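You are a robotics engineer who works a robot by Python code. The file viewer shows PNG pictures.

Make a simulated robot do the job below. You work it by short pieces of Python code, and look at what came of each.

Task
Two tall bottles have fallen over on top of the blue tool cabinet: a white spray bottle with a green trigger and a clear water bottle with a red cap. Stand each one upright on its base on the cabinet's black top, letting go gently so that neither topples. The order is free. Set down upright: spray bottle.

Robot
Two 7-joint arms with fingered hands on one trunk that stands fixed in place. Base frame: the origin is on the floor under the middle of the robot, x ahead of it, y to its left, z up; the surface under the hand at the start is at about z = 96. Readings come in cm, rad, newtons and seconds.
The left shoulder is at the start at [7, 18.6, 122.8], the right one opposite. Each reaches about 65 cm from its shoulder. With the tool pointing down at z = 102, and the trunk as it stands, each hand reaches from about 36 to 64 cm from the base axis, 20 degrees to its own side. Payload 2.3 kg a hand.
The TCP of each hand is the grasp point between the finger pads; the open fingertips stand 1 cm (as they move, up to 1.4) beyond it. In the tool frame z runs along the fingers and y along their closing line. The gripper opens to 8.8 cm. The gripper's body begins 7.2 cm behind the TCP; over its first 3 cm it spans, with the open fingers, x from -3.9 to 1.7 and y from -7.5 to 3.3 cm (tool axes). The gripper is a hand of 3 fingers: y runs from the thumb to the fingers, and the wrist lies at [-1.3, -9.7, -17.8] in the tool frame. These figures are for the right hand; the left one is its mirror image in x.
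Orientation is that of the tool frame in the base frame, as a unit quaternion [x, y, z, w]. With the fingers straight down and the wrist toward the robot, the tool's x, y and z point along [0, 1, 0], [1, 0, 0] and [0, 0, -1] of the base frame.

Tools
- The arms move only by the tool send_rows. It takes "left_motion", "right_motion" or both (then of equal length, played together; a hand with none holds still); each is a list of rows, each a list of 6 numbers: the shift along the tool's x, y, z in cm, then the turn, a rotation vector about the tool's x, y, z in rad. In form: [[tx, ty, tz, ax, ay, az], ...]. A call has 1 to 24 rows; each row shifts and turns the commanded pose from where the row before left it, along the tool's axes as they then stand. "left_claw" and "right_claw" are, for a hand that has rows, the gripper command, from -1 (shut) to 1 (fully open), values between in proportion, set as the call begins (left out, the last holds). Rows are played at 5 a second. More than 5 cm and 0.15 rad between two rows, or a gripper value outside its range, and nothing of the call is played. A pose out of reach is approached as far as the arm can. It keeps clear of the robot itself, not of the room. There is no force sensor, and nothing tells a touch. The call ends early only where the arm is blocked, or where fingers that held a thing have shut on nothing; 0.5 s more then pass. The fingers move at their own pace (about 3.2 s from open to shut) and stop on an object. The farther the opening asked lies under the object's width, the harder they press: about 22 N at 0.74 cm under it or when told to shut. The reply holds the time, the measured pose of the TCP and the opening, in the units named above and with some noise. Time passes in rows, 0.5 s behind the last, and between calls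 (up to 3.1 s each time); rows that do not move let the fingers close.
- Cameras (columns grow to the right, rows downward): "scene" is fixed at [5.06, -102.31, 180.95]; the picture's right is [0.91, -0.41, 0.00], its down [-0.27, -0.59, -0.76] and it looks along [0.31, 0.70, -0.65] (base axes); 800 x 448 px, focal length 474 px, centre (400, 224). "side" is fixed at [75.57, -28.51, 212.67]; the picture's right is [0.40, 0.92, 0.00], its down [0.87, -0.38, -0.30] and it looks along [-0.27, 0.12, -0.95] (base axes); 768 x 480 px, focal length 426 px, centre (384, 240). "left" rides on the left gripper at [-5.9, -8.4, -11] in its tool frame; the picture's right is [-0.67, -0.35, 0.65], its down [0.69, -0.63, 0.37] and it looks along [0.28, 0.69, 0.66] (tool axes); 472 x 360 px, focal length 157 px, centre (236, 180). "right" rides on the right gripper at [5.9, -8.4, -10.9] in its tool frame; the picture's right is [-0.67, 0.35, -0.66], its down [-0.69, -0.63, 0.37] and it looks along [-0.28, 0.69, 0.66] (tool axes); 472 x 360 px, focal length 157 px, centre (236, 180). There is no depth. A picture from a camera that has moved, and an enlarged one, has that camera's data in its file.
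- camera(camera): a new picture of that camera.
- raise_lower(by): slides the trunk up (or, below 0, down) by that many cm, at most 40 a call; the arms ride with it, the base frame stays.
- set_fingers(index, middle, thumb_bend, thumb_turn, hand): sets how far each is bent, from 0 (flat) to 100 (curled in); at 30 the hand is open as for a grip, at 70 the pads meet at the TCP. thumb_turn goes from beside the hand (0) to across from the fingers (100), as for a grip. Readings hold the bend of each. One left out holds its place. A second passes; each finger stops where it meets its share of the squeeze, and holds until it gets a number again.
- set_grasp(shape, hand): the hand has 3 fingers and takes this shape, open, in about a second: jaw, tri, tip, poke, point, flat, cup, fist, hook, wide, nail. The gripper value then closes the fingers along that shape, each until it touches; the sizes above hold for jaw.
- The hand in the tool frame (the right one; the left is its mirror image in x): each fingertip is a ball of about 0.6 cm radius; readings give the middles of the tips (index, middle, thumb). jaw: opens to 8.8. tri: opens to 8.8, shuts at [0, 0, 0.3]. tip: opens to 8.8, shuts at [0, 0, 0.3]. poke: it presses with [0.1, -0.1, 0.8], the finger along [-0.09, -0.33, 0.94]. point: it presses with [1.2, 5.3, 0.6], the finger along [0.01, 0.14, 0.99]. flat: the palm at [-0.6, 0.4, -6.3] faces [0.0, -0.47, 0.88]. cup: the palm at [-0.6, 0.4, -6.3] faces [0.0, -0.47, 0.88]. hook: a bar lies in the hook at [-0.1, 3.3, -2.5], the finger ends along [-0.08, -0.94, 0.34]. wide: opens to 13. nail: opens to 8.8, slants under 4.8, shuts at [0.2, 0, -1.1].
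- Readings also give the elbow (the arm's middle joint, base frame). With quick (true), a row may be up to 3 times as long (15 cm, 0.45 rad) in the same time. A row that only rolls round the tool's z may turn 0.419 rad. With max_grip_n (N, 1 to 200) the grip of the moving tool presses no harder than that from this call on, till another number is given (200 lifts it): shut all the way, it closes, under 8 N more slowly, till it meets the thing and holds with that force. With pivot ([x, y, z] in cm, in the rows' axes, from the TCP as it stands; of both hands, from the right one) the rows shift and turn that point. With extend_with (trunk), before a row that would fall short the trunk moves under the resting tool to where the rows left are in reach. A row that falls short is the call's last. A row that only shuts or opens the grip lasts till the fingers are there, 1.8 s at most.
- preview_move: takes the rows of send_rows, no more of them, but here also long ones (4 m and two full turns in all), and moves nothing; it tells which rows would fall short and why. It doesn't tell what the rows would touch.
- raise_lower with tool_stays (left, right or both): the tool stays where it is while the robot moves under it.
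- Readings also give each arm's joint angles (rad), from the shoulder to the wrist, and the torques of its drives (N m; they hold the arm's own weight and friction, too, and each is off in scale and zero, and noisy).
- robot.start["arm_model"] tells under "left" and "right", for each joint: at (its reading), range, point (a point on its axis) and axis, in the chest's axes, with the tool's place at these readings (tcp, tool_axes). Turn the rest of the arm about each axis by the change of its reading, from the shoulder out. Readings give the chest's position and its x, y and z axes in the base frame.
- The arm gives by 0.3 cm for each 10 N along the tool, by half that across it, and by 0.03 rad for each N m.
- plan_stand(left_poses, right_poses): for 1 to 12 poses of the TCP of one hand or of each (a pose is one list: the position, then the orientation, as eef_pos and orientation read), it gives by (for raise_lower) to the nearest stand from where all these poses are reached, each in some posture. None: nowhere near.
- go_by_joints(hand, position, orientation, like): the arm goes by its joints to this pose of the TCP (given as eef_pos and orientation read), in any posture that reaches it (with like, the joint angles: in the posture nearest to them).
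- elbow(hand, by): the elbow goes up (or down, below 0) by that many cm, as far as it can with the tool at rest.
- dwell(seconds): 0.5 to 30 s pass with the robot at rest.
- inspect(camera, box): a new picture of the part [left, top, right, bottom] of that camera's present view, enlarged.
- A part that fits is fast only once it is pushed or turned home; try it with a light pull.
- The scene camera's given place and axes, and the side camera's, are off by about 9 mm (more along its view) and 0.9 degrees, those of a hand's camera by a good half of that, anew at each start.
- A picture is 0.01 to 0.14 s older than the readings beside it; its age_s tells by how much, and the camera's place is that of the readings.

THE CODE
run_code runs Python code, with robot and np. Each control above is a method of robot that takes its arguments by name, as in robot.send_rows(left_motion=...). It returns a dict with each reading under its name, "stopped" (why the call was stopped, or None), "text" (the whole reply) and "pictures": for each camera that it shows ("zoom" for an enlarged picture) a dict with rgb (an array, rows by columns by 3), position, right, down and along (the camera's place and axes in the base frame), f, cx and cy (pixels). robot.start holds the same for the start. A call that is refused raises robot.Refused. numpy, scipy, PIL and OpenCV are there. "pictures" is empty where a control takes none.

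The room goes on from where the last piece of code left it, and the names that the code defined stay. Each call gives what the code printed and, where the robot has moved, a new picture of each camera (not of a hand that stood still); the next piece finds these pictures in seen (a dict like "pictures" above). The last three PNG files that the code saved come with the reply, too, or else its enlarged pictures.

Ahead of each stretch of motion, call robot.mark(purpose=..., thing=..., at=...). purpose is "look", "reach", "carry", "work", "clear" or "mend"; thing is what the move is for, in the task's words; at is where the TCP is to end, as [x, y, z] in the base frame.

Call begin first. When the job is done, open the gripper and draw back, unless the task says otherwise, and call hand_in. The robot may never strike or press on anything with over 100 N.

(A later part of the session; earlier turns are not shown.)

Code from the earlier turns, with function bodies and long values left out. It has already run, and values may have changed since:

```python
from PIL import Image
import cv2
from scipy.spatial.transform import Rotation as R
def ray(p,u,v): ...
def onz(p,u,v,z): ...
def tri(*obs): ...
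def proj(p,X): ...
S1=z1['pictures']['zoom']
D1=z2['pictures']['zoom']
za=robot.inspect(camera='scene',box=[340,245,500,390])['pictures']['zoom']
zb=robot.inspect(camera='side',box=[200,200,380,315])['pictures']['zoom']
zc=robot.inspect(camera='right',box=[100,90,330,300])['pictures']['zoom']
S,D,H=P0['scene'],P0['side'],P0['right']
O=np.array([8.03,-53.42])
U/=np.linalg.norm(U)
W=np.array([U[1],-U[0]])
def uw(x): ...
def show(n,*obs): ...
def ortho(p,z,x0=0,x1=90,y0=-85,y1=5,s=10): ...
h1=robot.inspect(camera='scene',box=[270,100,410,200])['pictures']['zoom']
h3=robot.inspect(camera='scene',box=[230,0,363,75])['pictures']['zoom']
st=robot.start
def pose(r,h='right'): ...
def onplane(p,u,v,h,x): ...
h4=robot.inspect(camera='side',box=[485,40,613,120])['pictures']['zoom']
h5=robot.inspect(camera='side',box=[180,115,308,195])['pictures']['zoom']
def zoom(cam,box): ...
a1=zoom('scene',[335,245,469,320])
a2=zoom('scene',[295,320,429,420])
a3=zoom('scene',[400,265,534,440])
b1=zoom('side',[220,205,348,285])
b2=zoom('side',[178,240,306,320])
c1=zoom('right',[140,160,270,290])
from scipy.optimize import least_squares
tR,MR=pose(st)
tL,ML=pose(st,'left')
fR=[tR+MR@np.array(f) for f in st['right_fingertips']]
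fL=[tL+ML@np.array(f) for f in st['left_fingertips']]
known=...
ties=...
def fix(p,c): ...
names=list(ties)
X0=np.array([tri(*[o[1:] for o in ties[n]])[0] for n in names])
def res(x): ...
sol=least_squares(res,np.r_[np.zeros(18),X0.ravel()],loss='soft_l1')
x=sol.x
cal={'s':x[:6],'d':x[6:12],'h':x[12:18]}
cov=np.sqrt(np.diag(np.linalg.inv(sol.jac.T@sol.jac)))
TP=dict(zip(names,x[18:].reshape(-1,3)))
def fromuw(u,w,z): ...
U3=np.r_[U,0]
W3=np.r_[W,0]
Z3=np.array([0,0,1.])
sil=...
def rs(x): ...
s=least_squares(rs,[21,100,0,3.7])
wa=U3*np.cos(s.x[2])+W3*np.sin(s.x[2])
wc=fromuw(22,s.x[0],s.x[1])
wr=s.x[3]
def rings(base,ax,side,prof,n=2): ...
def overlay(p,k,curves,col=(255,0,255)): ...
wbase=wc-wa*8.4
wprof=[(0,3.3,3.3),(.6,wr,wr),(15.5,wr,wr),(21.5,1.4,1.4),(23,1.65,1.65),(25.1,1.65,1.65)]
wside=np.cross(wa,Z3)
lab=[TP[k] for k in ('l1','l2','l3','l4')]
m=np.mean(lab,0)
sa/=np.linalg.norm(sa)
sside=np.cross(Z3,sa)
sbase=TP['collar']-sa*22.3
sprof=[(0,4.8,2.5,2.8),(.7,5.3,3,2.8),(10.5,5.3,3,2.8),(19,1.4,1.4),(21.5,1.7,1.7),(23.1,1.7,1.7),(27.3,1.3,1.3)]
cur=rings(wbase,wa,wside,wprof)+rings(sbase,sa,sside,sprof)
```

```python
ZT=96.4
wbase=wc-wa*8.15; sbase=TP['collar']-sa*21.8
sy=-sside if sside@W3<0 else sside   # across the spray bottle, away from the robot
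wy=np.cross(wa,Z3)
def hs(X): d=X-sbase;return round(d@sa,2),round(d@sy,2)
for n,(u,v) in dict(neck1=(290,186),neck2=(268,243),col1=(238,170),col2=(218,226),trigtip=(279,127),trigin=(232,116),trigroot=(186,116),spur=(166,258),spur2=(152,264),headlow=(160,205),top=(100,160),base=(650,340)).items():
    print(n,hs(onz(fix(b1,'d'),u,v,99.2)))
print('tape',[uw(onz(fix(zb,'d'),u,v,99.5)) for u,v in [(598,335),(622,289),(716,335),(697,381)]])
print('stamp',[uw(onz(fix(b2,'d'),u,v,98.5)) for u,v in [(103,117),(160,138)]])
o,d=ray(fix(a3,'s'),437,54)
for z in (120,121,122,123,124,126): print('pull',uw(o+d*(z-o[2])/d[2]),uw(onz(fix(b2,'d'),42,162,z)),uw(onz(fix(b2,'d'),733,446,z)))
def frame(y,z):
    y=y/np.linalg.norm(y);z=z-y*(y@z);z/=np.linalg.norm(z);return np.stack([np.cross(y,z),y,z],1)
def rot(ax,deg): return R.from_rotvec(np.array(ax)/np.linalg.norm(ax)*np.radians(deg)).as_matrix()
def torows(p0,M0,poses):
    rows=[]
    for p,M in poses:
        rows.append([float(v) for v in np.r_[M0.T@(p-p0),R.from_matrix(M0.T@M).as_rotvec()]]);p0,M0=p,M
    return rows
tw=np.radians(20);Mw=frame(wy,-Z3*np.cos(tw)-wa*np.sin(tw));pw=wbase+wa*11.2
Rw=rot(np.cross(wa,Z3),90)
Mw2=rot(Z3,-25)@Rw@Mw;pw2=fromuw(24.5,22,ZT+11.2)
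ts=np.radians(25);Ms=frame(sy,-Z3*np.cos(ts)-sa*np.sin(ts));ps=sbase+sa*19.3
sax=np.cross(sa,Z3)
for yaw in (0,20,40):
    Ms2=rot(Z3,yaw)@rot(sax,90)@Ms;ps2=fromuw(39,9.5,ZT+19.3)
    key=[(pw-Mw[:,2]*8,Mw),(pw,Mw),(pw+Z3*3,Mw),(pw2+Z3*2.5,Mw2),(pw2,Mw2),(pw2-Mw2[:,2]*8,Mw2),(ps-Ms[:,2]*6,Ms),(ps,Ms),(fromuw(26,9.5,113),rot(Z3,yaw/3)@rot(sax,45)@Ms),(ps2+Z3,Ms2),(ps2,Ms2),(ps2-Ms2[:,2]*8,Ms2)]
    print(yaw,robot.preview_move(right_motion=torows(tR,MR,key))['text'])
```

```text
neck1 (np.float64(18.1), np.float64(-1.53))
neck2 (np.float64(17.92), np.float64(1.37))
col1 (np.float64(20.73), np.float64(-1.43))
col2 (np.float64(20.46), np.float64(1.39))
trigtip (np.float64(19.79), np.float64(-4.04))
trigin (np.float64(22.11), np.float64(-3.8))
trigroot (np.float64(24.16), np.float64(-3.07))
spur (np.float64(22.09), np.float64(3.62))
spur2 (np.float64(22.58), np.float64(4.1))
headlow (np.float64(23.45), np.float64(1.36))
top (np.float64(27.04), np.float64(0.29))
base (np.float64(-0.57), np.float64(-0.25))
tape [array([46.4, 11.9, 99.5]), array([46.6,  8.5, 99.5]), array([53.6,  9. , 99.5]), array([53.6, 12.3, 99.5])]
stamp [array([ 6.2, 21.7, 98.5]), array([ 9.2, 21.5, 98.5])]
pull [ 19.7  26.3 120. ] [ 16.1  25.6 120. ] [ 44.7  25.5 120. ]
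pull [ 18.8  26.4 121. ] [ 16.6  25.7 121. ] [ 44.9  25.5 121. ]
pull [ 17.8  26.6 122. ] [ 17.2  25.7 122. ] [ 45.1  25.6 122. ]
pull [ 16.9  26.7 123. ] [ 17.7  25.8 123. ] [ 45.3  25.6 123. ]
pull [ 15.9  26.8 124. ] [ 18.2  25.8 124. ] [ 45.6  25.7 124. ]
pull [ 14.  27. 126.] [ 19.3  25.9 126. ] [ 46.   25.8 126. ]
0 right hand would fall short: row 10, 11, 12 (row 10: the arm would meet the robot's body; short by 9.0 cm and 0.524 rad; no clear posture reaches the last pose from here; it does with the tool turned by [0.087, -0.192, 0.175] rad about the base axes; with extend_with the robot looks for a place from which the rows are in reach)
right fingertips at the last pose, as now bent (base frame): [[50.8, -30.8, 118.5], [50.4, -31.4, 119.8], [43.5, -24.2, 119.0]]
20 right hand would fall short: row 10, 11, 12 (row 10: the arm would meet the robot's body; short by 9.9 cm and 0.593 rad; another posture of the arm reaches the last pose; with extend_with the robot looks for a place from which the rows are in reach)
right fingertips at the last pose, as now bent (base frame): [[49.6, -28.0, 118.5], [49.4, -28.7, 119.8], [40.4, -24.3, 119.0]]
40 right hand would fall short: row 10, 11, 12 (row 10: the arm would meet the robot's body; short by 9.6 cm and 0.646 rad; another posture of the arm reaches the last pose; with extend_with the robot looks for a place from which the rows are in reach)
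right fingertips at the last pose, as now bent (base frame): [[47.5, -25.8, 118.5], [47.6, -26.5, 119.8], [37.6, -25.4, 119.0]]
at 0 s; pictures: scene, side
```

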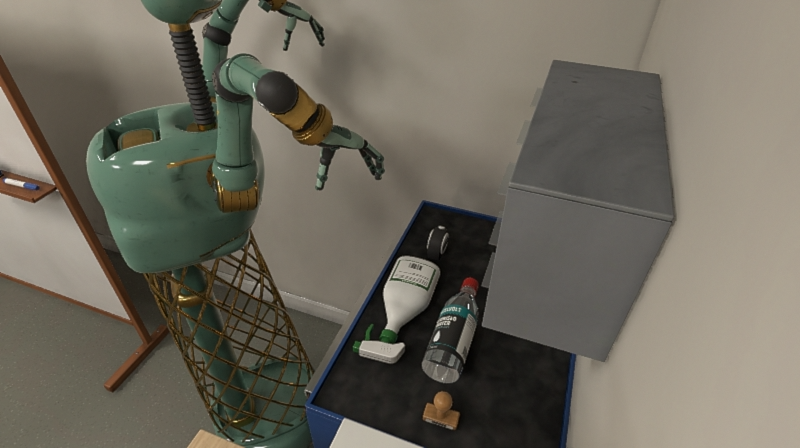

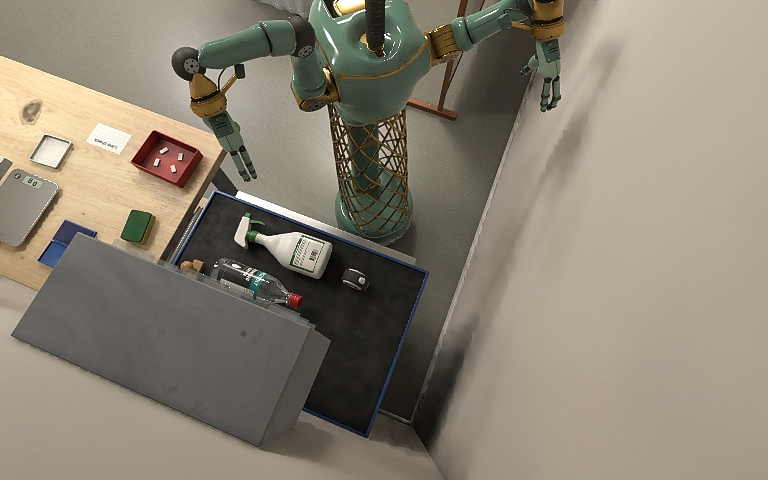

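```python
am=st['arm_model']['right'];q0=np.array(am['at']);RG=np.array(am['range']);PT=np.array(am['point']);AX=np.array(am['axis']);AX/=np.linalg.norm(AX,axis=1)[:,None]
CH=np.array(st['chest position']);CA=np.array(st['chest axes']).T
TA=np.array(am['tool_axes']).T
def rod(a,t):
    K=np.array([[0,-a[2],a[1]],[a[2],0,-a[0]],[-a[1],a[0],0]]);return np.eye(3)+np.sin(t)*K+(1-np.cos(t))*K@K
def fk(q,dz=0):
    M=CA.copy();t=CH+Z3*dz;pts=[];axs=[]
    for i in range(7):
        pts.append(t+M@PT[i]);axs.append(M@AX[i])
        Ri=rod(AX[i],q[i]-q0[i]);t=t+M@(PT[i]-Ri@PT[i]);M=M@Ri
    return t+M@np.array(am['tcp']),M@TA,np.array(pts),np.array(axs)
print(fk(q0)[0],fk(q0)[2].round(1))
def ik(p,M,q,dz=0,it=60,mid=0.0):
    q=q.copy()
    for k in range(it):
        t,N,pts,axs=fk(q,dz)
        e=np.r_[(p-t)/20,R.from_matrix(M@N.T).as_rotvec()]
        if np.linalg.norm(e)<1e-3 and k>0: break
        J=np.vstack([np.cross(axs,t-pts).T/20,axs.T])
        free=np.ones(7)
        for _ in range(3):
            Jf=J*free;dq=Jf.T@np.linalg.solve(Jf@Jf.T+1e-3*np.eye(6),e)
            bad=((q<=RG[:,0]+1e-6)&(dq<0))|((q>=RG[:,1]-1e-6)&(dq>0))
            if not bad.any():break
            free[bad]=0
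        dq*=min(1,.4/np.abs(dq).max())
        q=np.clip(q+dq,RG[:,0],RG[:,1])
    return q,np.linalg.norm(e)
rng=np.random.default_rng(0)
def sols(p,M,dz=0,n=80):
    out=[]
    for i in range(n):
        q,e=ik(p,M,rng.uniform(RG[:,0],RG[:,1]),dz)
        if e<2e-3 and all(np.abs(q-o).max()>.45 for o in out): out.append(q)
    return sorted(out,key=lambda q:(q[5]>0,q[0]))
np.set_printoptions(linewidth=170,suppress=True,precision=2)
for n,(p,M) in dict(start=(tR,MR),wg=(pw,Mw),wf=(pw2,Mw2),sg=(ps,Ms),sf30=(ps2,rot(Z3,30)@rot(sax,90)@Ms),sf70=(ps2,rot(Z3,70)@rot(sax,90)@Ms),sf110=(ps2,rot(Z3,110)@rot(sax,90)@Ms)).items():
    print(n)
    for q in sols(p,M):
        f=fk(q);print('  ',q,'elb',f[2][3].round(0),'wr',f[2][5].round(0),'margin',np.minimum(q-RG[:,0],RG[:,1]-q).min().round(2))
```

```text
12.] margin 0.15
   [ 0.12  1.83  2.17  1.53 -1.25  0.52  1.43] elb [  8. -41. 127.] wr [ 21. -49. 112.] margin 0.4
   [ 0.59  1.78  1.84  1.53 -1.3   0.4   1.34] elb [  6. -41. 125.] wr [ 21. -49. 112.] margin 0.72
   [ 0.65  0.34 -1.8   1.53  0.58  1.38 -2.9 ] elb [ 20. -28. 107.] wr [ 21. -49. 112.] margin 0.1
   [ 1.32  0.36 -1.29  1.53 -0.05  1.57  2.73] elb [ 27. -29. 117.] wr [ 21. -49. 112.] margin 0.27
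   [ 1.72  1.82  1.01  1.53 -1.32  0.14  1.1 ] elb [  4. -41. 121.] wr [ 21. -49. 112.] margin 0.75
   [ 1.8   0.57 -0.96  1.53 -0.52  1.42  2.24] elb [ 25. -32. 126.] wr [ 21. -49. 112.] margin 0.59
   [ 2.08  1.9   0.81  1.53 -0.11  0.03 -0.25] elb [  3. -41. 119.] wr [ 21. -49. 112.] margin 0.67
   [ 2.74  1.16 -0.73  1.53 -1.13  0.75  1.58] elb [ 12. -40. 129.] wr [ 21. -49. 112.] margin 0.23
   [ 2.96  2.39  0.81  1.53  1.17  0.68 -2.26] elb [  6. -36. 107.] wr [ 21. -49. 112.] margin 0.01
sg
   [-1.14  0.94 -2.08  1.9  -1.87 -0.75  0.68] elb [ -3. -38. 117.] wr [ 17. -45. 115.] margin 0.01
   [-0.95  2.51  2.13  1.9   2.   -1.07 -1.85] elb [ 22. -34. 132.] wr [ 17. -45. 115.] margin 0.05
   [-0.68  0.75 -2.15  1.9  -2.01 -1.1   0.51] elb [ -2. -36. 110.] wr [ 17. -45. 115.] margin 0.42
   [-0.34  2.24  2.11  1.9   1.81 -0.56 -2.1 ] elb [ 12. -38. 134.] wr [ 17. -45. 115.] margin 0.33
   [-0.14  0.49 -2.06  1.9  -2.3  -1.56  0.2 ] elb [  5. -31. 104.] wr [ 17. -45. 115.] margin 0.44
   [ 0.47  0.27 -1.79  1.9  -2.83 -1.92 -0.35] elb [ 17. -27. 104.] wr [ 17. -45. 115.] margin 0.03
   [ 0.56  2.04  1.75  1.9   2.63 -0.04  3.  ] elb [  3. -40. 130.] wr [ 17. -45. 115.] margin 0.0
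   [ 0.65  2.03  1.7   1.9  -2.4  -0.04  1.72] elb [  2. -40. 129.] wr [ 17. -45. 115.] margin 0.46
   [ 1.03  0.23 -1.49  1.9   2.84 -1.93 -0.97] elb [ 26. -26. 111.] wr [ 17. -45. 115.] margin 0.02
   [ 1.24  2.04  1.38  1.9  -1.77 -0.31  0.9 ] elb [ -1. -40. 125.] wr [ 17. -45. 115.] margin 0.52
   [ 1.7   0.4  -1.16  1.9   2.27 -1.52 -1.56] elb [ 27. -29. 124.] wr [ 17. -45. 115.] margin 0.48
   [ 1.77  2.13  1.13  1.9  -1.82 -0.59  0.75] elb [ -3. -39. 120.] wr [ 17. -45. 115.] margin 0.44
   [ 2.29  2.31  1.    1.9  -1.95 -0.96  0.58] elb [ -3. -37. 113.] wr [ 17. -45. 115.] margin 0.26
   [ 2.41  0.74 -0.99  1.9   1.92 -0.87 -1.95] elb [ 18. -35. 134.] wr [ 17. -45. 115.] margin 0.55
   [ 2.97  0.96 -1.07  1.9   1.79 -0.44 -2.16] elb [ 10. -39. 134.] wr [ 17. -45. 115.] margin 0.0
   [-1.14  0.94 -2.09  1.9   1.27  0.75 -2.46] elb [ -3. -38. 117.] wr [ 17. -45. 115.] margin 0.01
   [-0.55  0.69 -2.14  1.9   1.08  1.21 -2.69] elb [ -1. -35. 108.] wr [ 17. -45. 115.] margin 0.31
   [-0.35  2.24  2.11  1.9  -1.33  0.56  1.04] elb [ 12. -38. 134.] wr [ 17. -45. 115.] margin 0.33
   [-0.06  0.45 -2.03  1.9   0.79  1.62 -3.  ] elb [  7. -30. 103.] wr [ 17. -45. 115.] margin 0.0
   [ 0.29  0.32 -1.88  1.9   0.49  1.85  2.98] elb [ 14. -28. 103.] wr [ 17. -45. 115.] margin 0.02
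   [ 0.43  2.05  1.82  1.9  -1.18  0.09  0.56] elb [  4. -40. 131.] wr [ 17. -45. 115.] margin 0.51
   [ 0.54  2.04  1.76  1.9  -0.71  0.04  0.07] elb [  3. -40. 130.] wr [ 17. -45. 115.] margin 0.52
   [ 0.63  2.04  1.71  1.9   0.54  0.04 -1.22] elb [  2. -40. 130.] wr [ 17. -45. 115.] margin 0.53
   [ 0.69  2.03  1.68  1.9   1.    0.06 -1.7 ] elb [  2. -40. 129.] wr [ 17. -45. 115.] margin 0.53
   [ 1.68  0.39 -1.17  1.9  -0.86  1.54  1.59] elb [ 27. -29. 124.] wr [ 17. -45. 115.] margin 0.47
   [ 2.28  0.67 -1.    1.9  -1.18  0.99  1.25] elb [ 20. -34. 133.] wr [ 17. -45. 115.] margin 0.61
   [ 2.68  2.49  1.01  1.9   1.03  1.29 -2.74] elb [  0. -34. 107.] wr [ 17. -45. 115.] margin 0.07
   [ 2.97  0.96 -1.07  1.9  -1.35  0.44  0.98] elb [ 10. -39. 134.] wr [ 17. -45. 115.] margin 0.0
sf30
   [-0.91  2.57 -2.38  1.88 -2.14 -1.8   0.93] elb [ 24. -30. 134.] wr [ 36. -15. 124.] margin 0.0
   [ 2.03  0.7   1.04  1.88 -2.32 -1.97  0.79] elb [ 24. -32. 130.] wr [ 36. -15. 124.] margin 0.04
   [ 2.42  0.32  0.42  1.88 -1.9  -1.5   1.08] elb [ 23. -25. 138.] wr [ 36. -15. 124.] margin 0.51
   [ 2.5  -0.4  -0.19  1.88 -1.39 -0.72  1.14] elb [ 22. -10. 138.] wr [ 36. -15. 124.] margin 0.0
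   [-1.15  2.42 -2.04  1.88  0.78  2.   -2.38] elb [ 24. -32. 129.] wr [ 36. -15. 124.] margin 0.0
   [ 2.03  0.7   1.05  1.88  0.81  1.97 -2.35] elb [ 24. -32. 130.] wr [ 36. -15. 124.] margin 0.04
   [ 2.4   0.36  0.46  1.88  1.21  1.54 -2.08] elb [ 23. -26. 137.] wr [ 36. -15. 124.] margin 0.47
   [ 2.5  -0.38 -0.17  1.88  1.73  0.74 -2.  ] elb [ 22. -11. 139.] wr [ 36. -15. 124.] margin 0.02
sf70
   [-1.03  1.82 -2.07  2.4  -2.7  -1.42  0.3 ] elb [ 14. -40. 126.] wr [ 27. -23. 124.] margin 0.12
   [-0.61  1.94 -2.56  2.4  -2.68 -1.34  0.47] elb [ 14. -40. 129.] wr [ 27. -23. 124.] margin 0.0
   [ 0.81  1.23  2.51  2.4  -2.79 -1.58 -0.06] elb [ 15. -40. 118.] wr [ 27. -23. 124.] margin 0.05
   [ 1.6   1.35  1.63  2.4  -2.72 -1.48  0.18] elb [ 14. -40. 123.] wr [ 27. -23. 124.] margin 0.12
   [ 2.34  1.28  0.81  2.4  -2.69 -1.39  0.38] elb [ 14. -40. 127.] wr [ 27. -23. 124.] margin 0.12
   [ 2.77  0.92  0.22  2.4  -2.67 -1.2   0.77] elb [ 14. -37. 135.] wr [ 27. -23. 124.] margin 0.12
   [ 2.81  0.31 -0.11  2.4  -2.81 -0.93  1.46] elb [ 16. -26. 143.] wr [ 27. -23. 124.] margin 0.05
   [-0.6   1.94 -2.57  2.4   0.47  1.34 -2.67] elb [ 14. -40. 129.] wr [ 27. -23. 124.] margin 0.0
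   [ 1.41  1.34  1.84  2.4   0.41  1.5  -3.  ] elb [ 14. -40. 122.] wr [ 27. -23. 124.] margin 0.0
   [ 2.59 -0.4  -0.51  2.4  -0.12  0.84 -0.64] elb [ 20. -11. 140.] wr [ 27. -23. 124.] margin 0.0
   [ 2.71  1.05  0.34  2.4   0.48  1.26 -2.5 ] elb [ 14. -38. 133.] wr [ 27. -23. 124.] margin 0.12
   [ 2.74 -0.05 -0.29  2.4   0.13  0.84 -1.18] elb [ 18. -18. 143.] wr [ 27. -23. 124.] margin 0.12
   [ 2.81  0.28 -0.13  2.4   0.31  0.92 -1.63] elb [ 16. -25. 143.] wr [ 27. -23. 124.] margin 0.12
sf110
   [-1.14  1.33 -1.85  2.19 -1.75 -0.52 -1.11] elb [  4. -41. 121.] wr [ 24. -36. 124.] margin 0.01
   [-0.09  2.52  2.53  2.19  1.77 -0.65  2.2 ] elb [ 11. -33. 140.] wr [ 24. -36. 124.] margin 0.03
   [ 0.28  0.61 -2.53  2.19 -2.02 -1.5  -1.47] elb [ 14. -33. 106.] wr [ 24. -36. 124.] margin 0.04
   [ 0.46  2.02  2.46  2.19  2.72 -0.03  0.95] elb [  5. -40. 131.] wr [ 24. -36. 124.] margin 0.1
   [ 0.5   2.01  2.44  2.19 -2.79 -0.03  0.17] elb [  5. -40. 131.] wr [ 24. -36. 124.] margin 0.07
   [ 0.56  1.98  2.41  2.19 -2.1  -0.06 -0.54] elb [  4. -40. 130.] wr [ 24. -36. 124.] margin 0.16
   [ 1.3   1.82  1.87  2.19 -1.74 -0.35 -1.04] elb [  4. -41. 124.] wr [ 24. -36. 124.] margin 0.33
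   [ 2.29 -0.08 -1.06  2.19  2.11 -1.67  2.61] elb [ 25. -19. 137.] wr [ 24. -36. 124.] margin 0.32
   [ 2.67  0.2  -0.79  2.19  1.91 -1.21  2.39] elb [ 19. -25. 142.] wr [ 24. -36. 124.] margin 0.3
   [ 2.74  1.97  0.75  2.19 -1.8  -0.8  -1.21] elb [  6. -40. 115.] wr [ 24. -36. 124.] margin 0.23
   [-0.69  1.27 -2.21  2.19  1.37  0.66  1.98] elb [  5. -41. 118.] wr [ 24. -36. 124.] margin 0.33
   [-0.11  2.53  2.53  2.19 -1.37  0.67 -0.93] elb [ 11. -33. 140.] wr [ 24. -36. 124.] margin 0.03
   [-0.    0.92 -2.55  2.19  1.25  1.13  1.82] elb [  9. -38. 110.] wr [ 24. -36. 124.] margin 0.01
   [ 0.33  2.1   2.52  2.19 -1.3   0.13 -1.26] elb [  5. -39. 133.] wr [ 24. -36. 124.] margin 0.05
   [ 0.38  0.51 -2.5   2.19  1.06  1.62  1.6 ] elb [ 16. -31. 105.] wr [ 24. -36. 124.] margin 0.07
   [ 0.48  2.01  2.45  2.19 -0.03  0.03 -2.59] elb [  5. -40. 131.] wr [ 24. -36. 124.] margin 0.11
   [0.55 1.98 2.42 2.19 0.99 0.06 2.65] elb [  4. -40. 130.] wr [ 24. -36. 124.] margin 0.15
   [1.08 1.84 2.05 2.19 1.4  0.28 2.14] elb [  4. -41. 126.] wr [ 24. -36. 124.] margin 0.33
   [1.56 1.8  1.66 2.19 1.4  0.41 2.07] elb [  4. -41. 123.] wr [ 24. -36. 124.] margin 0.33
   [ 2.02 -0.2  -1.27  2.19 -0.85  1.92 -0.35] elb [ 28. -16. 132.] wr [ 24. -36. 124.] margin 0.09
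   [ 2.62  0.16 -0.82  2.19 -1.21  1.27 -0.72] elb [ 19. -24. 141.] wr [ 24. -36. 124.] margin 0.33
   [ 2.96  0.52 -0.64  2.19 -1.34  0.78 -0.9 ] elb [ 12. -31. 141.] wr [ 24. -36. 124.] margin 0.01
at 0 s; pictures: none, as the robot has not moved
```

```python
for n,(p,M) in dict(start=(tR,MR),wpre=(pw-Mw[:,2]*8,Mw),wg=(pw,Mw),wf=(pw2,Mw2),wback=(pw2-Mw2[:,2]*8,Mw2),spre=(ps-Ms[:,2]*6,Ms)).items():
    print(n)
    for q in sols(p,M,n=100):
        f=fk(q)
        if q[0]>.9: print('  ',q,'elb',f[2][3].round(0),'margin',np.minimum(q-RG[:,0],RG[:,1]-q).min().round(2))
```

```text
start
   [ 2.65 -0.06 -1.84  1.46  1.15 -1.88 -1.53] elb [ 17. -20. 143.] margin 0.13
   [ 2.76 -0.08 -1.7   1.46 -2.1   1.77  1.67] elb [ 15. -19. 144.] margin 0.21
wpre
   [ 1.05  0.3  -2.57  1.23  2.44 -1.53 -0.25] elb [ 27. -27. 114.] margin 0.0
   [ 1.15  1.05  2.37  1.23 -2.6  -1.6   0.57] elb [ 19. -38. 119.] margin 0.2
   [ 1.44  0.   -1.87  1.23  1.78 -1.08 -0.52] elb [ 30. -21. 121.] margin 0.4
   [ 1.71  1.15  1.46  1.23 -2.22 -1.4   0.79] elb [ 18. -39. 124.] margin 0.6
   [ 1.77 -0.01 -1.36  1.22  1.28 -0.73 -0.5 ] elb [ 30. -21. 127.] margin 0.39
   [ 1.97  0.07 -1.04  1.22  0.8  -0.52 -0.3 ] elb [ 28. -22. 131.] margin 0.47
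   [ 2.04  1.09  0.93  1.23 -2.02 -1.26  0.87] elb [ 19. -38. 127.] margin 0.74
   [ 2.12  0.18 -0.77  1.23  0.18 -0.43  0.09] elb [ 27. -24. 133.] margin 0.59
   [ 2.26  0.37 -0.46  1.22 -0.66 -0.49  0.64] elb [ 24. -28. 135.] margin 0.71
   [ 1.06  0.29 -2.55  1.23 -0.72  1.52  2.88] elb [ 27. -26. 114.] margin 0.02
   [ 1.11  1.03  2.44  1.22  0.5   1.61 -2.6 ] elb [ 19. -37. 119.] margin 0.12
   [ 1.47  1.14  1.83  1.22  0.78  1.49 -2.43] elb [ 19. -38. 122.] margin 0.52
   [ 1.77 -0.01 -1.37  1.22 -1.85  0.73  2.64] elb [ 30. -21. 127.] margin 0.37
   [ 1.98  1.11  1.03  1.23  1.09  1.29 -2.28] elb [ 19. -38. 126.] margin 0.71
   [ 2.05  0.12 -0.91  1.22 -2.62  0.46  3.  ] elb [ 28. -23. 132.] margin 0.0
   [ 2.21  0.28 -0.6   1.22  2.83  0.44 -2.72] elb [ 26. -26. 134.] margin 0.03
   [ 2.3   0.88  0.33  1.22  1.46  1.   -2.19] elb [ 20. -36. 131.] margin 0.67
   [ 2.32  0.53 -0.23  1.23  2.05  0.63 -2.28] elb [ 23. -31. 134.] margin 0.64
wg
   [ 1.27  0.04 -1.76  1.24  1.95 -0.93 -0.59] elb [ 29. -22. 116.] margin 0.44
   [ 1.6   1.21  1.28  1.24 -2.22 -1.15  0.93] elb [ 17. -39. 122.] margin 0.64
   [ 1.82  0.17 -0.94  1.24  1.04 -0.33 -0.52] elb [ 29. -24. 127.] margin 0.57
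   [ 1.93  0.27 -0.73  1.24  0.36 -0.22 -0.04] elb [ 28. -26. 129.] margin 0.68
   [ 2.01  0.37 -0.58  1.24 -0.38 -0.22  0.55] elb [ 27. -28. 130.] margin 0.77
   [ 2.08  1.01  0.41  1.24 -1.9  -0.88  1.1 ] elb [ 19. -38. 127.] margin 0.89
   [ 2.11  0.55 -0.33  1.24 -1.18 -0.38  1.07] elb [ 25. -31. 131.] margin 0.86
   [ 1.21  0.06 -1.85  1.24 -1.12  0.99  2.58] elb [ 28. -22. 115.] margin 0.42
   [ 1.32  1.22  1.68  1.24  0.81  1.23 -2.28] elb [ 17. -39. 121.] margin 0.72
   [ 1.74  0.12 -1.06  1.24 -1.88  0.42  2.52] elb [ 29. -23. 126.] margin 0.48
   [ 1.81  1.17  0.95  1.24  1.02  1.08 -2.15] elb [ 18. -39. 124.] margin 0.85
   [ 2.01  0.37 -0.58  1.24  2.72  0.22 -2.57] elb [ 27. -28. 130.] margin 0.14
   [ 2.07  1.02  0.44  1.24  1.23  0.89 -2.04] elb [ 19. -38. 127.] margin 0.9
   [ 2.12  0.59 -0.27  1.24  1.86  0.43 -2.03] elb [ 24. -32. 131.] margin 0.84
wf
   [ 0.99  0.31 -1.54  1.53 -2.86 -1.53 -0.07] elb [ 25. -28. 111.] margin 0.0
   [ 1.36  1.78  1.27  1.53  1.81 -0.24 -1.94] elb [  4. -41. 123.] margin 0.79
   [ 1.58  0.45 -1.11  1.53  2.83 -1.52 -0.69] elb [ 27. -30. 122.] margin 0.03
   [ 1.81  1.83  0.95  1.53  1.86 -0.11 -2.11] elb [  3. -41. 121.] margin 0.73
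   [ 2.11  1.91  0.8   1.53 -2.86 -0.03  2.49] elb [  3. -41. 118.] margin 0.0
   [ 2.14  1.92  0.78  1.53 -2.39 -0.04  2.  ] elb [  3. -41. 118.] margin 0.47
   [ 2.52  2.09  0.7   1.53 -1.81 -0.28  1.17] elb [  3. -39. 114.] margin 0.45
   [ 2.56  1.07 -0.7   1.53  2.08 -0.86 -1.48] elb [ 14. -39. 130.] margin 0.41
   [ 1.08  0.32 -1.47  1.53  0.19  1.55  2.97] elb [ 25. -28. 113.] margin 0.03
   [ 1.56  0.44 -1.12  1.53 -0.29  1.52  2.48] elb [ 27. -30. 121.] margin 0.48
   [ 1.92  1.86  0.89  1.53 -1.16  0.08  0.87] elb [  3. -41. 120.] margin 0.71
   [ 2.02  0.71 -0.84  1.53 -0.72  1.27  2.03] elb [ 22. -35. 128.] margin 0.73
   [ 2.03  1.88  0.83  1.53 -0.72  0.04  0.39] elb [  3. -41. 119.] margin 0.68
   [ 2.07  1.9   0.81  1.53 -0.23  0.03 -0.13] elb [  3. -41. 119.] margin 0.67
   [ 2.11  1.91  0.8   1.53  0.38  0.03 -0.75] elb [  3. -41. 118.] margin 0.66
   [ 2.96  1.24 -0.81  1.53 -1.2   0.63  1.5 ] elb [ 10. -41. 128.] margin 0.0
wback
   [ 0.95  2.01  1.49  1.57  1.28 -0.41 -1.29] elb [  1. -40. 127.] margin 0.56
   [ 1.37  2.04  1.32  1.57  0.8  -0.24 -0.98] elb [ -1. -40. 124.] margin 0.53
   [ 1.53  0.62 -1.26  1.57  2.82 -1.77 -0.58] elb [ 24. -34. 121.] margin 0.04
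   [ 1.73  2.1   1.19  1.57 -0.31 -0.18 -0.03] elb [ -2. -39. 120.] margin 0.47
   [ 2.18  2.21  1.11  1.57 -1.27 -0.4   0.68] elb [ -2. -38. 115.] margin 0.36
   [ 2.25  0.85 -1.1   1.57  2.2  -1.39 -1.09] elb [ 18. -37. 131.] margin 0.61
   [ 2.82  1.01 -1.16  1.57  1.89 -1.04 -1.28] elb [ 11. -39. 132.] margin 0.15
   [ 2.97  2.47  1.19  1.57 -1.89 -1.04  0.67] elb [  5. -35. 106.] margin 0.0
   [ 1.03  2.01  1.46  1.57 -1.92  0.38  1.88] elb [  0. -40. 127.] margin 0.55
   [ 1.44  2.05  1.29  1.57 -2.5   0.21  2.29] elb [ -2. -40. 123.] margin 0.36
   [ 1.88  2.13  1.15  1.57  2.38  0.23 -2.8 ] elb [ -3. -39. 119.] margin 0.2
   [ 2.01  0.77 -1.13  1.57 -0.77  1.55  2.19] elb [ 21. -36. 128.] margin 0.46
   [ 2.14  2.2   1.11  1.57  1.92  0.38 -2.49] elb [ -2. -38. 116.] margin 0.37
   [ 2.94  1.04 -1.19  1.57 -1.31  0.97  1.84] elb [ 10. -39. 132.] margin 0.03
spre
   [ 1.18  2.18  1.6   1.89 -1.33 -0.47  0.51] elb [ -3. -39. 127.] margin 0.39
   [ 1.29  0.39 -1.56  1.89  2.54 -2.   -1.13] elb [ 27. -29. 117.] margin 0.01
   [ 1.87  0.45 -1.36  1.89  2.07 -1.57 -1.51] elb [ 26. -31. 128.] margin 0.44
   [ 2.06  2.24  1.31  1.89 -1.73 -1.02  0.54] elb [ -4. -38. 116.] margin 0.32
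   [ 2.97  0.75 -1.2   1.89  1.44 -0.58 -1.72] elb [ 10. -36. 138.] margin 0.0
   [ 2.97  2.47  1.2   1.89 -2.17 -1.69  0.27] elb [  5. -35. 106.] margin 0.0
   [ 1.03  2.18  1.65  1.89  1.93  0.38 -2.7 ] elb [ -3. -39. 129.] margin 0.3
   [ 1.47  0.39 -1.5   1.89 -0.76  1.89  1.87] elb [ 27. -30. 121.] margin 0.12
   [ 1.98  0.47 -1.33  1.89 -1.14  1.47  1.58] elb [ 25. -31. 130.] margin 0.54
   [ 2.85  2.43  1.2   1.89  1.05  1.6  -2.81] elb [  3. -35. 107.] margin 0.12
   [ 2.96  0.75 -1.2   1.89 -1.69  0.58  1.42] elb [ 11. -36. 138.] margin 0.01
at 0 s; pictures: none, as the robot has not moved
```

```python
def spray_keys(yaw,uf,wf,tilt,n=4,pw_=1.0):
    t_=np.radians(tilt);Ms=frame(sy,-Z3*np.cos(t_)-sa*np.sin(t_))
    k=[(ps-Ms[:,2]*6,Ms),(ps,Ms)];pf=fromuw(uf,wf,ZT+19.3)
    for i in range(1,n+1):
        s=i/n;th=s*np.pi/2
        p=ps+(pf-ps)*(1-np.cos(th));p[2]=ZT+19.3*np.sin(th)+2.8*np.cos(th)+s
        k.append((p,rot(Z3,yaw*s**pw_)@rot(sax,90*s)@Ms))
    M=k[-1][1];k+=[(pf,M),(pf-M[:,2]*8,M)]
    return k
wkey=[(pw-Mw[:,2]*8,Mw),(pw,Mw),(pw+Z3*3,Mw),(pw2+Z3*2.5,Mw2),(pw2,Mw2),(pw2-Mw2[:,2]*8,Mw2)]
import time
t0=time.time()
for yaw in (0,30,60,90,110):
  for uf in (39,33):
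    tx=robot.preview_move(right_motion=torows(tR,MR,wkey+spray_keys(yaw,uf,9.5,25)))['text']
    print(yaw,uf,tx.split('\n')[0][:210])
print(time.time()-t0)
```

```text
0 39 right hand would fall short: row 12, 13, 14 (row 12: the arm would meet the robot's body; short by 6.7 cm and 0.384 rad; no clear posture reaches the last pose from here; it does with the tool turned by [0.087,
0 33 right hand would fall short: row 12, 13, 14 (row 12: the arm would meet the robot's body; short by 4.6 cm and 0.401 rad; another posture of the arm reaches the last pose; with extend_with the robot looks for a 
30 39 right hand would fall short: row 11, 12, 13, 14 (row 11: the arm would meet the robot's body; short by 2.0 cm and 0.122 rad; another posture of the arm reaches the last pose; with extend_with the robot looks fo
30 33 right hand would fall short: row 12, 13, 14 (row 12: the arm would meet the robot's body; short by 4.6 cm and 0.419 rad; another posture of the arm reaches the last pose; with extend_with the robot looks for a 
60 39 right hand would fall short: row 12, 13, 14 (row 12: the arm would meet the robot's body; short by 7.0 cm and 0.471 rad; another posture of the arm reaches the last pose; with extend_with the robot looks for a 
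60 33 right hand would fall short: row 12, 13, 14 (row 12: the arm would meet the robot's body; short by 3.2 cm and 0.314 rad; the last pose is in reach with the trunk moved by -5.0 cm; with extend_with the robot loo
90 39 right hand would fall short: row 12, 13, 14 (row 12: joint 2, 5 at its end (1 is at the shoulder); short by 1.1 cm and 0.087 rad; the last pose is in reach with the trunk moved by -10.0 cm; with extend_with the
90 33 right hand would fall short: row 12, 13, 14 (row 12: joint 6, 7 at its end (1 is at the shoulder); short by 0.4 cm and 0.07 rad; the last pose is in reach with the trunk moved by -10.0 cm; with extend_with the 
110 39 right hand would fall short: row 12, 13, 14 (row 12: joint 6, 7 at its end (1 is at the shoulder); short by 3.1 cm and 0.279 rad; another posture of the arm reaches the last pose; with extend_with the robot loo
110 33 right hand would fall short: row 12, 13, 14 (row 12: joint 6, 7 at its end (1 is at the shoulder); short by 3.5 cm and 0.471 rad; another posture of the arm reaches the last pose; with extend_with the robot loo
7.3627400398254395
at 0 s; pictures: scene, side
```

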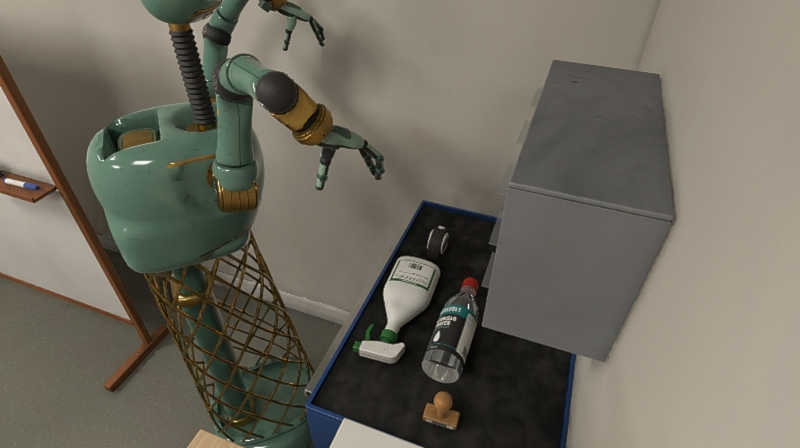

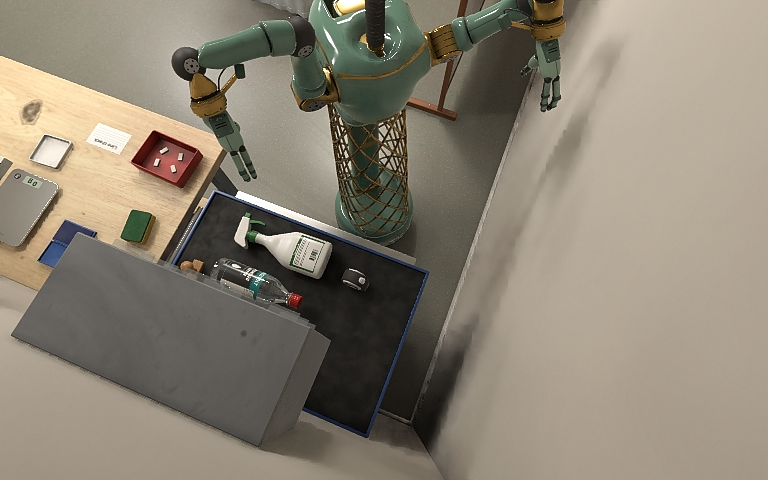

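```python
from scipy.spatial.transform import Slerp
def dense(p0,M0,keys,dp=1.5,da=.06):
    out=[]
    for i,(p,M) in enumerate(keys):
        rv=R.from_matrix(M0.T@M).as_rotvec();n=int(max(1,np.ceil(max(np.linalg.norm(p-p0)/dp,np.linalg.norm(rv)/da))))
        for k in range(1,n+1): out.append((p0+(p-p0)*k/n,M0@R.from_rotvec(rv*k/n).as_matrix(),i if k==n else None))
        p0,M0=p,M
    return out
def track(q,p0,M0,keys,dz=0,verbose=True):
    for p,M,i in dense(p0,M0,keys):
        q,e=ik(p,M,q,dz,it=15)
        if i is not None and verbose: print(i+1,q,'elb',fk(q,dz)[2][3].round(0),'e',round(e,3),'m',np.minimum(q-RG[:,0],RG[:,1]-q).min().round(2))
    return q
print('A');track(q0,tR,MR,wkey+spray_keys(90,37,9.5,20))
qB,e=ik(*wkey[0],np.array([2.3,.75,.1,1.22,-1.5,-.85,.95]));print(qB,e)
print('B');track(qB,*wkey[0],wkey[1:]+spray_keys(100,37,9.5,20))
for s_ in np.linspace(0,1,11):
    t,M,pts,_=fk(q0+(qB-q0)*s_);print(round(s_,1),uw(t),'fing',uw(t+M@[0,7,-1]),'knuck',uw(t+M@[0,3.5,-8]),'z',M[:,2])
```

```text
A
1 [ 1.81 -0.   -1.3   1.22  1.2  -0.68 -0.48] elb [ 29. -21. 128.] e 0.0 m 0.4
2 [ 1.7   0.1  -1.12  1.24  1.36 -0.47 -0.65] elb [ 30. -23. 125.] e 0.0 m 0.5
3 [ 1.77  0.08 -1.18  1.27  1.32 -0.53 -0.64] elb [ 29. -23. 126.] e 0.0 m 0.48
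4 [ 2.41  0.84 -0.82  1.57  2.19 -1.04 -1.28] elb [ 18. -37. 132.] e 0.0 m 0.56
5 [ 2.32  0.92 -0.73  1.53  2.21 -1.04 -1.34] elb [ 17. -38. 130.] e 0.0 m 0.65
6 [ 2.48  0.92 -1.11  1.57  2.06 -1.25 -1.18] elb [ 15. -38. 132.] e 0.0 m 0.48
7 [ 2.26  0.45 -1.25  1.95  1.87 -1.14 -1.69] elb [ 23. -31. 135.] e 0.0 m 0.57
8 [ 2.12  0.52 -1.03  1.95  2.08 -1.08 -1.86] elb [ 24. -32. 132.] e 0.0 m 0.57
9 [ 2.21  0.14 -1.24  2.03  1.85 -1.06 -1.98] elb [ 25. -24. 136.] e 0.001 m 0.48
10 [ 2.26 -0.19 -1.32  2.17  1.88 -1.08 -2.35] elb [ 25. -16. 137.] e 0.0 m 0.21
11 [ 2.3  -0.4  -1.25  2.35  2.16 -1.18 -2.93] elb [ 24. -12. 137.] e 0.0 m 0.0
12 [ 1.45 -0.4  -1.76  2.41  2.86 -2.   -2.84] elb [ 29. -12. 121.] e 0.053 m 0.0
13 [ 1.52 -0.4  -1.63  2.41  2.86 -1.98 -2.97] elb [ 29. -12. 122.] e 0.06 m 0.0
14 [ 1.82 -0.4  -1.7   2.48  2.41 -2.01 -3.  ] elb [ 28. -12. 128.] e 0.319 m 0.0
[ 2.34  0.76  0.1   1.22 -1.49 -0.86  0.96] 7.574593505904835e-06
B
1 [ 2.16  0.81  0.05  1.24 -1.65 -0.66  1.17] elb [ 21. -35. 130.] e 0.0 m 0.81
2 [ 2.28  0.82  0.03  1.27 -1.6  -0.73  1.08] elb [ 20. -35. 131.] e 0.0 m 0.69
3 [ 2.97  1.13 -0.84  1.57 -1.18  0.64  1.57] elb [ 10. -40. 131.] e 0.0 m 0.0
4 [ 2.93  1.23 -0.79  1.53 -1.19  0.65  1.51] elb [ 10. -41. 128.] e 0.0 m 0.04
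5 [ 2.97  1.05 -1.19  1.57 -1.32  0.95  1.83] elb [ 10. -40. 132.] e 0.0 m 0.0
6 [ 2.72  0.61 -1.16  1.95 -1.49  0.69  1.35] elb [ 15. -33. 138.] e 0.0 m 0.24
7 [ 2.6   0.77 -0.97  1.95 -1.18  0.64  1.01] elb [ 16. -36. 135.] e 0.0 m 0.37
8 [ 2.66  0.37 -1.01  2.01 -1.53  0.57  1.02] elb [ 18. -29. 141.] e 0.001 m 0.31
9 [ 2.76  0.08 -0.96  2.15 -1.46  0.57  0.56] elb [ 17. -22. 143.] e 0.0 m 0.21
10 [ 2.77 -0.07 -0.92  2.32 -1.11  0.84 -0.18] elb [ 17. -19. 144.] e 0.0 m 0.19
11 [ 2.62  0.08 -0.85  2.35 -0.97  1.34 -0.84] elb [ 20. -22. 142.] e 0.0 m 0.16
12 [ 2.59  0.1  -0.83  2.35 -0.94  1.36 -0.88] elb [ 20. -23. 141.] e 0.0 m 0.16
13 [ 2.75 -0.06 -1.07  2.51 -1.26  1.45 -0.74] elb [ 17. -19. 144.] e 0.143 m 0.0
0.0 [ 22.4   0.6 133.2] fing [ 27.4   5.5 134.2] knuck [ 24.9   3.1 141.2] z [ 0.  0. -1.]
0.1 [ 21.8   1.1 128.7] fing [ 26.2   6.6 127.8] knuck [ 24.8   5.8 135.5] z [-0.26  0.11 -0.96]
0.2 [ 20.9   1.7 125. ] fing [ 24.3   7.3 122.5] knuck [ 24.3   7.8 130.3] z [-0.47  0.15 -0.87]
0.3 [ 19.9   2.7 122. ] fing [ 22.3   8.3 118.4] knuck [ 23.6   9.5 126. ] z [-0.61  0.15 -0.78]
0.4 [ 19.2   4.3 119.2] fing [ 20.6  10.  115.2] knuck [ 23.1  11.4 122.5] z [-0.7   0.11 -0.7 ]
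0.5 [ 18.9   6.6 116.7] fing [ 19.7  12.5 112.8] knuck [ 23.   13.7 119.8] z [-0.74  0.05 -0.67]
0.6 [ 19.3   9.4 114.2] fing [ 19.8  15.6 110.9] knuck [ 23.6  16.2 117.6] z [-0.73 -0.04 -0.68]
0.7 [ 20.5  12.5 111.9] fing [ 20.9  19.1 109.4] knuck [ 25.   18.7 116.1] z [-0.68 -0.12 -0.73]
0.8 [ 22.5  15.7 109.9] fing [ 23.   22.6 108.5] knuck [ 26.8  21.2 115.1] z [-0.58 -0.18 -0.8 ]
0.9 [ 25.   18.9 108.4] fing [ 25.6  25.9 108.2] knuck [ 28.8  23.4 114.9] z [-0.43 -0.23 -0.87]
1.0 [ 27.8  21.9 107.8] fing [ 28.2  28.9 108.7] knuck [ 30.6  25.3 115.3] z [-0.24 -0.24 -0.94]
at 0 s; pictures: none, as the robot has not moved
```

```python
def water_keys(P):
    t_=np.radians(P['wt']);M=rot(wa,P['wroll'])@frame(wy,-Z3*np.cos(t_)-wa*np.sin(t_))
    k=[(pw-M[:,2]*8,M),(pw,M),(pw+Z3*3,M)];pf=fromuw(P['wu'],P['ww'],ZT+11.2);ax=np.cross(wa,Z3)
    for s in (.5,1):
        th=s*np.pi/2;p=pw+(pf-pw)*s;p[2]=ZT+2.5+11.2*np.sin(th)+3.8*np.cos(th)
        k.append((p,rot(Z3,P['wyaw']*s**2)@rot(ax,90*s)@M))
    M=k[-1][1];k+=[(pf,M),(pf-M[:,2]*7,M)]
    return k
def spray_keys2(P,n=4):
    t_=np.radians(P['st']);Ms=rot(-sa,P['sroll'])@frame(sy,-Z3*np.cos(t_)-sa*np.sin(t_))
    k=[(ps-Ms[:,2]*6,Ms),(ps,Ms)];pf=fromuw(P['su'],P['sw'],ZT+19.0)
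    for i in range(1,n+1):
        s=i/n;th=s*np.pi/2
        p=ps+(pf-ps)*(1-np.cos(th));p[2]=ZT+19.0*np.sin(th)+2.8*np.cos(th)+s
        k.append((p,rot(Z3,P['syaw']*s**P['sp'])@rot(sax,90*s)@Ms))
    M=k[-1][1];k+=[(pf,M),(pf-M[:,2]*6,M)]
    return k
ps=sbase+sa*19.0
print('roll +20 gives tool z',uw(np.r_[O,0]+10*(rot(wa,20)@Mw)[:,2]))
def score(keys,dz=0,q=q0,p0=None,M0=MR):
    if p0 is None:p0=tR+Z3*dz
    m=9;n=0
    for p,M,i in dense(p0,M0,keys,3,.12):
        q,e=ik(p,M,q,dz,it=8);n+=1
        if e>.02:return -1
        if n>5: m=min(m,np.minimum(q-RG[:,0],RG[:,1]-q+np.r_[.3,np.zeros(6)]).min())
    return m
res_=[];t0=time.time()
while time.time()-t0<50:
    P=dict(wt=rng.uniform(5,30),wroll=rng.uniform(-20,10),wyaw=rng.uniform(-80,10),wu=rng.uniform(20,26),ww=21,st=20,sroll=rng.uniform(-20,20),syaw=rng.uniform(0,150),sp=rng.uniform(1,3),su=rng.uniform(28,40),sw=rng.uniform(9,16),dz=rng.choice([0,0,5,-10]))
    res_.append((score(water_keys(P)+spray_keys2(P),P['dz']),P))
res_.sort(key=lambda r:-r[0]);print(len(res_))
for m,P in res_[:25]: print(round(m,2),{k:round(float(v),1) for k,v in P.items()})
```

```text
roll +20 gives tool z [-3.5 -3.2 -8.8]
1328
0.18 {'wt': 9.0, 'wroll': 4.5, 'wyaw': -46.4, 'wu': 20.3, 'ww': 21.0, 'st': 20.0, 'sroll': -2.4, 'syaw': 3.8, 'sp': 1.2, 'su': 29.3, 'sw': 15.2, 'dz': 5.0}
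0.15 {'wt': 27.7, 'wroll': -16.4, 'wyaw': -9.6, 'wu': 25.1, 'ww': 21.0, 'st': 20.0, 'sroll': 0.3, 'syaw': 1.6, 'sp': 2.0, 'su': 32.0, 'sw': 12.9, 'dz': 5.0}
0.14 {'wt': 26.1, 'wroll': 4.9, 'wyaw': -36.3, 'wu': 24.1, 'ww': 21.0, 'st': 20.0, 'sroll': 1.0, 'syaw': 6.6, 'sp': 2.3, 'su': 38.9, 'sw': 11.5, 'dz': 5.0}
0.14 {'wt': 28.8, 'wroll': -12.6, 'wyaw': -52.9, 'wu': 21.6, 'ww': 21.0, 'st': 20.0, 'sroll': -11.1, 'syaw': 107.7, 'sp': 2.1, 'su': 34.9, 'sw': 10.9, 'dz': 0.0}
0.12 {'wt': 15.5, 'wroll': 4.0, 'wyaw': -38.4, 'wu': 21.0, 'ww': 21.0, 'st': 20.0, 'sroll': 2.3, 'syaw': 12.6, 'sp': 2.6, 'su': 37.6, 'sw': 12.9, 'dz': 5.0}
0.08 {'wt': 6.4, 'wroll': -7.8, 'wyaw': -20.7, 'wu': 25.9, 'ww': 21.0, 'st': 20.0, 'sroll': -9.9, 'syaw': 7.5, 'sp': 2.3, 'su': 39.4, 'sw': 15.9, 'dz': 0.0}
0.0 {'wt': 22.4, 'wroll': 2.1, 'wyaw': -42.5, 'wu': 24.5, 'ww': 21.0, 'st': 20.0, 'sroll': 14.8, 'syaw': 6.0, 'sp': 2.1, 'su': 28.5, 'sw': 11.3, 'dz': 5.0}
0.0 {'wt': 17.1, 'wroll': 7.4, 'wyaw': -29.9, 'wu': 22.8, 'ww': 21.0, 'st': 20.0, 'sroll': 14.4, 'syaw': 58.2, 'sp': 1.5, 'su': 31.9, 'sw': 9.6, 'dz': 0.0}
0.0 {'wt': 14.5, 'wroll': -16.1, 'wyaw': -29.8, 'wu': 24.5, 'ww': 21.0, 'st': 20.0, 'sroll': 2.5, 'syaw': 54.1, 'sp': 2.4, 'su': 33.0, 'sw': 11.7, 'dz': 0.0}
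0.0 {'wt': 5.4, 'wroll': 3.0, 'wyaw': -20.6, 'wu': 22.2, 'ww': 21.0, 'st': 20.0, 'sroll': 18.2, 'syaw': 75.0, 'sp': 1.3, 'su': 35.8, 'sw': 12.1, 'dz': 0.0}
0.0 {'wt': 12.5, 'wroll': 6.4, 'wyaw': -20.7, 'wu': 20.3, 'ww': 21.0, 'st': 20.0, 'sroll': 16.7, 'syaw': 27.4, 'sp': 2.2, 'su': 33.4, 'sw': 10.2, 'dz': 0.0}
0.0 {'wt': 20.0, 'wroll': -10.6, 'wyaw': -44.9, 'wu': 21.4, 'ww': 21.0, 'st': 20.0, 'sroll': 14.6, 'syaw': 90.5, 'sp': 1.1, 'su': 31.0, 'sw': 13.9, 'dz': -10.0}
0.0 {'wt': 20.0, 'wroll': 4.1, 'wyaw': -23.6, 'wu': 20.2, 'ww': 21.0, 'st': 20.0, 'sroll': -0.5, 'syaw': 10.0, 'sp': 2.7, 'su': 30.6, 'sw': 13.3, 'dz': 0.0}
0.0 {'wt': 26.6, 'wroll': -10.7, 'wyaw': -26.1, 'wu': 22.2, 'ww': 21.0, 'st': 20.0, 'sroll': 13.3, 'syaw': 28.7, 'sp': 1.7, 'su': 38.8, 'sw': 14.7, 'dz': -10.0}
0.0 {'wt': 20.6, 'wroll': -4.0, 'wyaw': -60.5, 'wu': 22.0, 'ww': 21.0, 'st': 20.0, 'sroll': -1.9, 'syaw': 64.7, 'sp': 2.2, 'su': 32.9, 'sw': 15.0, 'dz': -10.0}
0.0 {'wt': 26.6, 'wroll': 0.0, 'wyaw': -37.6, 'wu': 21.9, 'ww': 21.0, 'st': 20.0, 'sroll': 11.5, 'syaw': 17.3, 'sp': 1.6, 'su': 35.8, 'sw': 11.4, 'dz': 5.0}
0.0 {'wt': 9.3, 'wroll': -18.9, 'wyaw': 9.6, 'wu': 24.1, 'ww': 21.0, 'st': 20.0, 'sroll': -18.8, 'syaw': 3.8, 'sp': 1.1, 'su': 37.9, 'sw': 12.7, 'dz': -10.0}
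0.0 {'wt': 24.7, 'wroll': -0.4, 'wyaw': -45.1, 'wu': 20.1, 'ww': 21.0, 'st': 20.0, 'sroll': -7.5, 'syaw': 9.0, 'sp': 2.5, 'su': 37.1, 'sw': 12.1, 'dz': 0.0}
0.0 {'wt': 22.4, 'wroll': -17.7, 'wyaw': -30.4, 'wu': 21.1, 'ww': 21.0, 'st': 20.0, 'sroll': -1.3, 'syaw': 12.3, 'sp': 2.2, 'su': 39.3, 'sw': 11.0, 'dz': 0.0}
0.0 {'wt': 17.7, 'wroll': 9.0, 'wyaw': -75.7, 'wu': 20.6, 'ww': 21.0, 'st': 20.0, 'sroll': -9.9, 'syaw': 1.9, 'sp': 2.9, 'su': 37.1, 'sw': 13.6, 'dz': -10.0}
0.0 {'wt': 17.0, 'wroll': -0.2, 'wyaw': -46.8, 'wu': 23.0, 'ww': 21.0, 'st': 20.0, 'sroll': -8.3, 'syaw': 12.5, 'sp': 1.2, 'su': 39.1, 'sw': 14.5, 'dz': 0.0}
0.0 {'wt': 19.7, 'wroll': 8.4, 'wyaw': -34.0, 'wu': 24.1, 'ww': 21.0, 'st': 20.0, 'sroll': 2.8, 'syaw': 51.5, 'sp': 2.4, 'su': 37.6, 'sw': 15.2, 'dz': 0.0}
0.0 {'wt': 27.5, 'wroll': -10.5, 'wyaw': -8.1, 'wu': 24.5, 'ww': 21.0, 'st': 20.0, 'sroll': 19.1, 'syaw': 65.4, 'sp': 1.8, 'su': 30.1, 'sw': 14.7, 'dz': 0.0}
0.0 {'wt': 24.0, 'wroll': -3.1, 'wyaw': -36.3, 'wu': 20.4, 'ww': 21.0, 'st': 20.0, 'sroll': -1.7, 'syaw': 17.5, 'sp': 1.2, 'su': 31.0, 'sw': 13.3, 'dz': -10.0}
0.0 {'wt': 13.4, 'wroll': 7.6, 'wyaw': -31.9, 'wu': 24.9, 'ww': 21.0, 'st': 20.0, 'sroll': 15.3, 'syaw': 30.1, 'sp': 1.3, 'su': 36.8, 'sw': 11.8, 'dz': -10.0}
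at 0 s; pictures: none, as the robot has not moved
```

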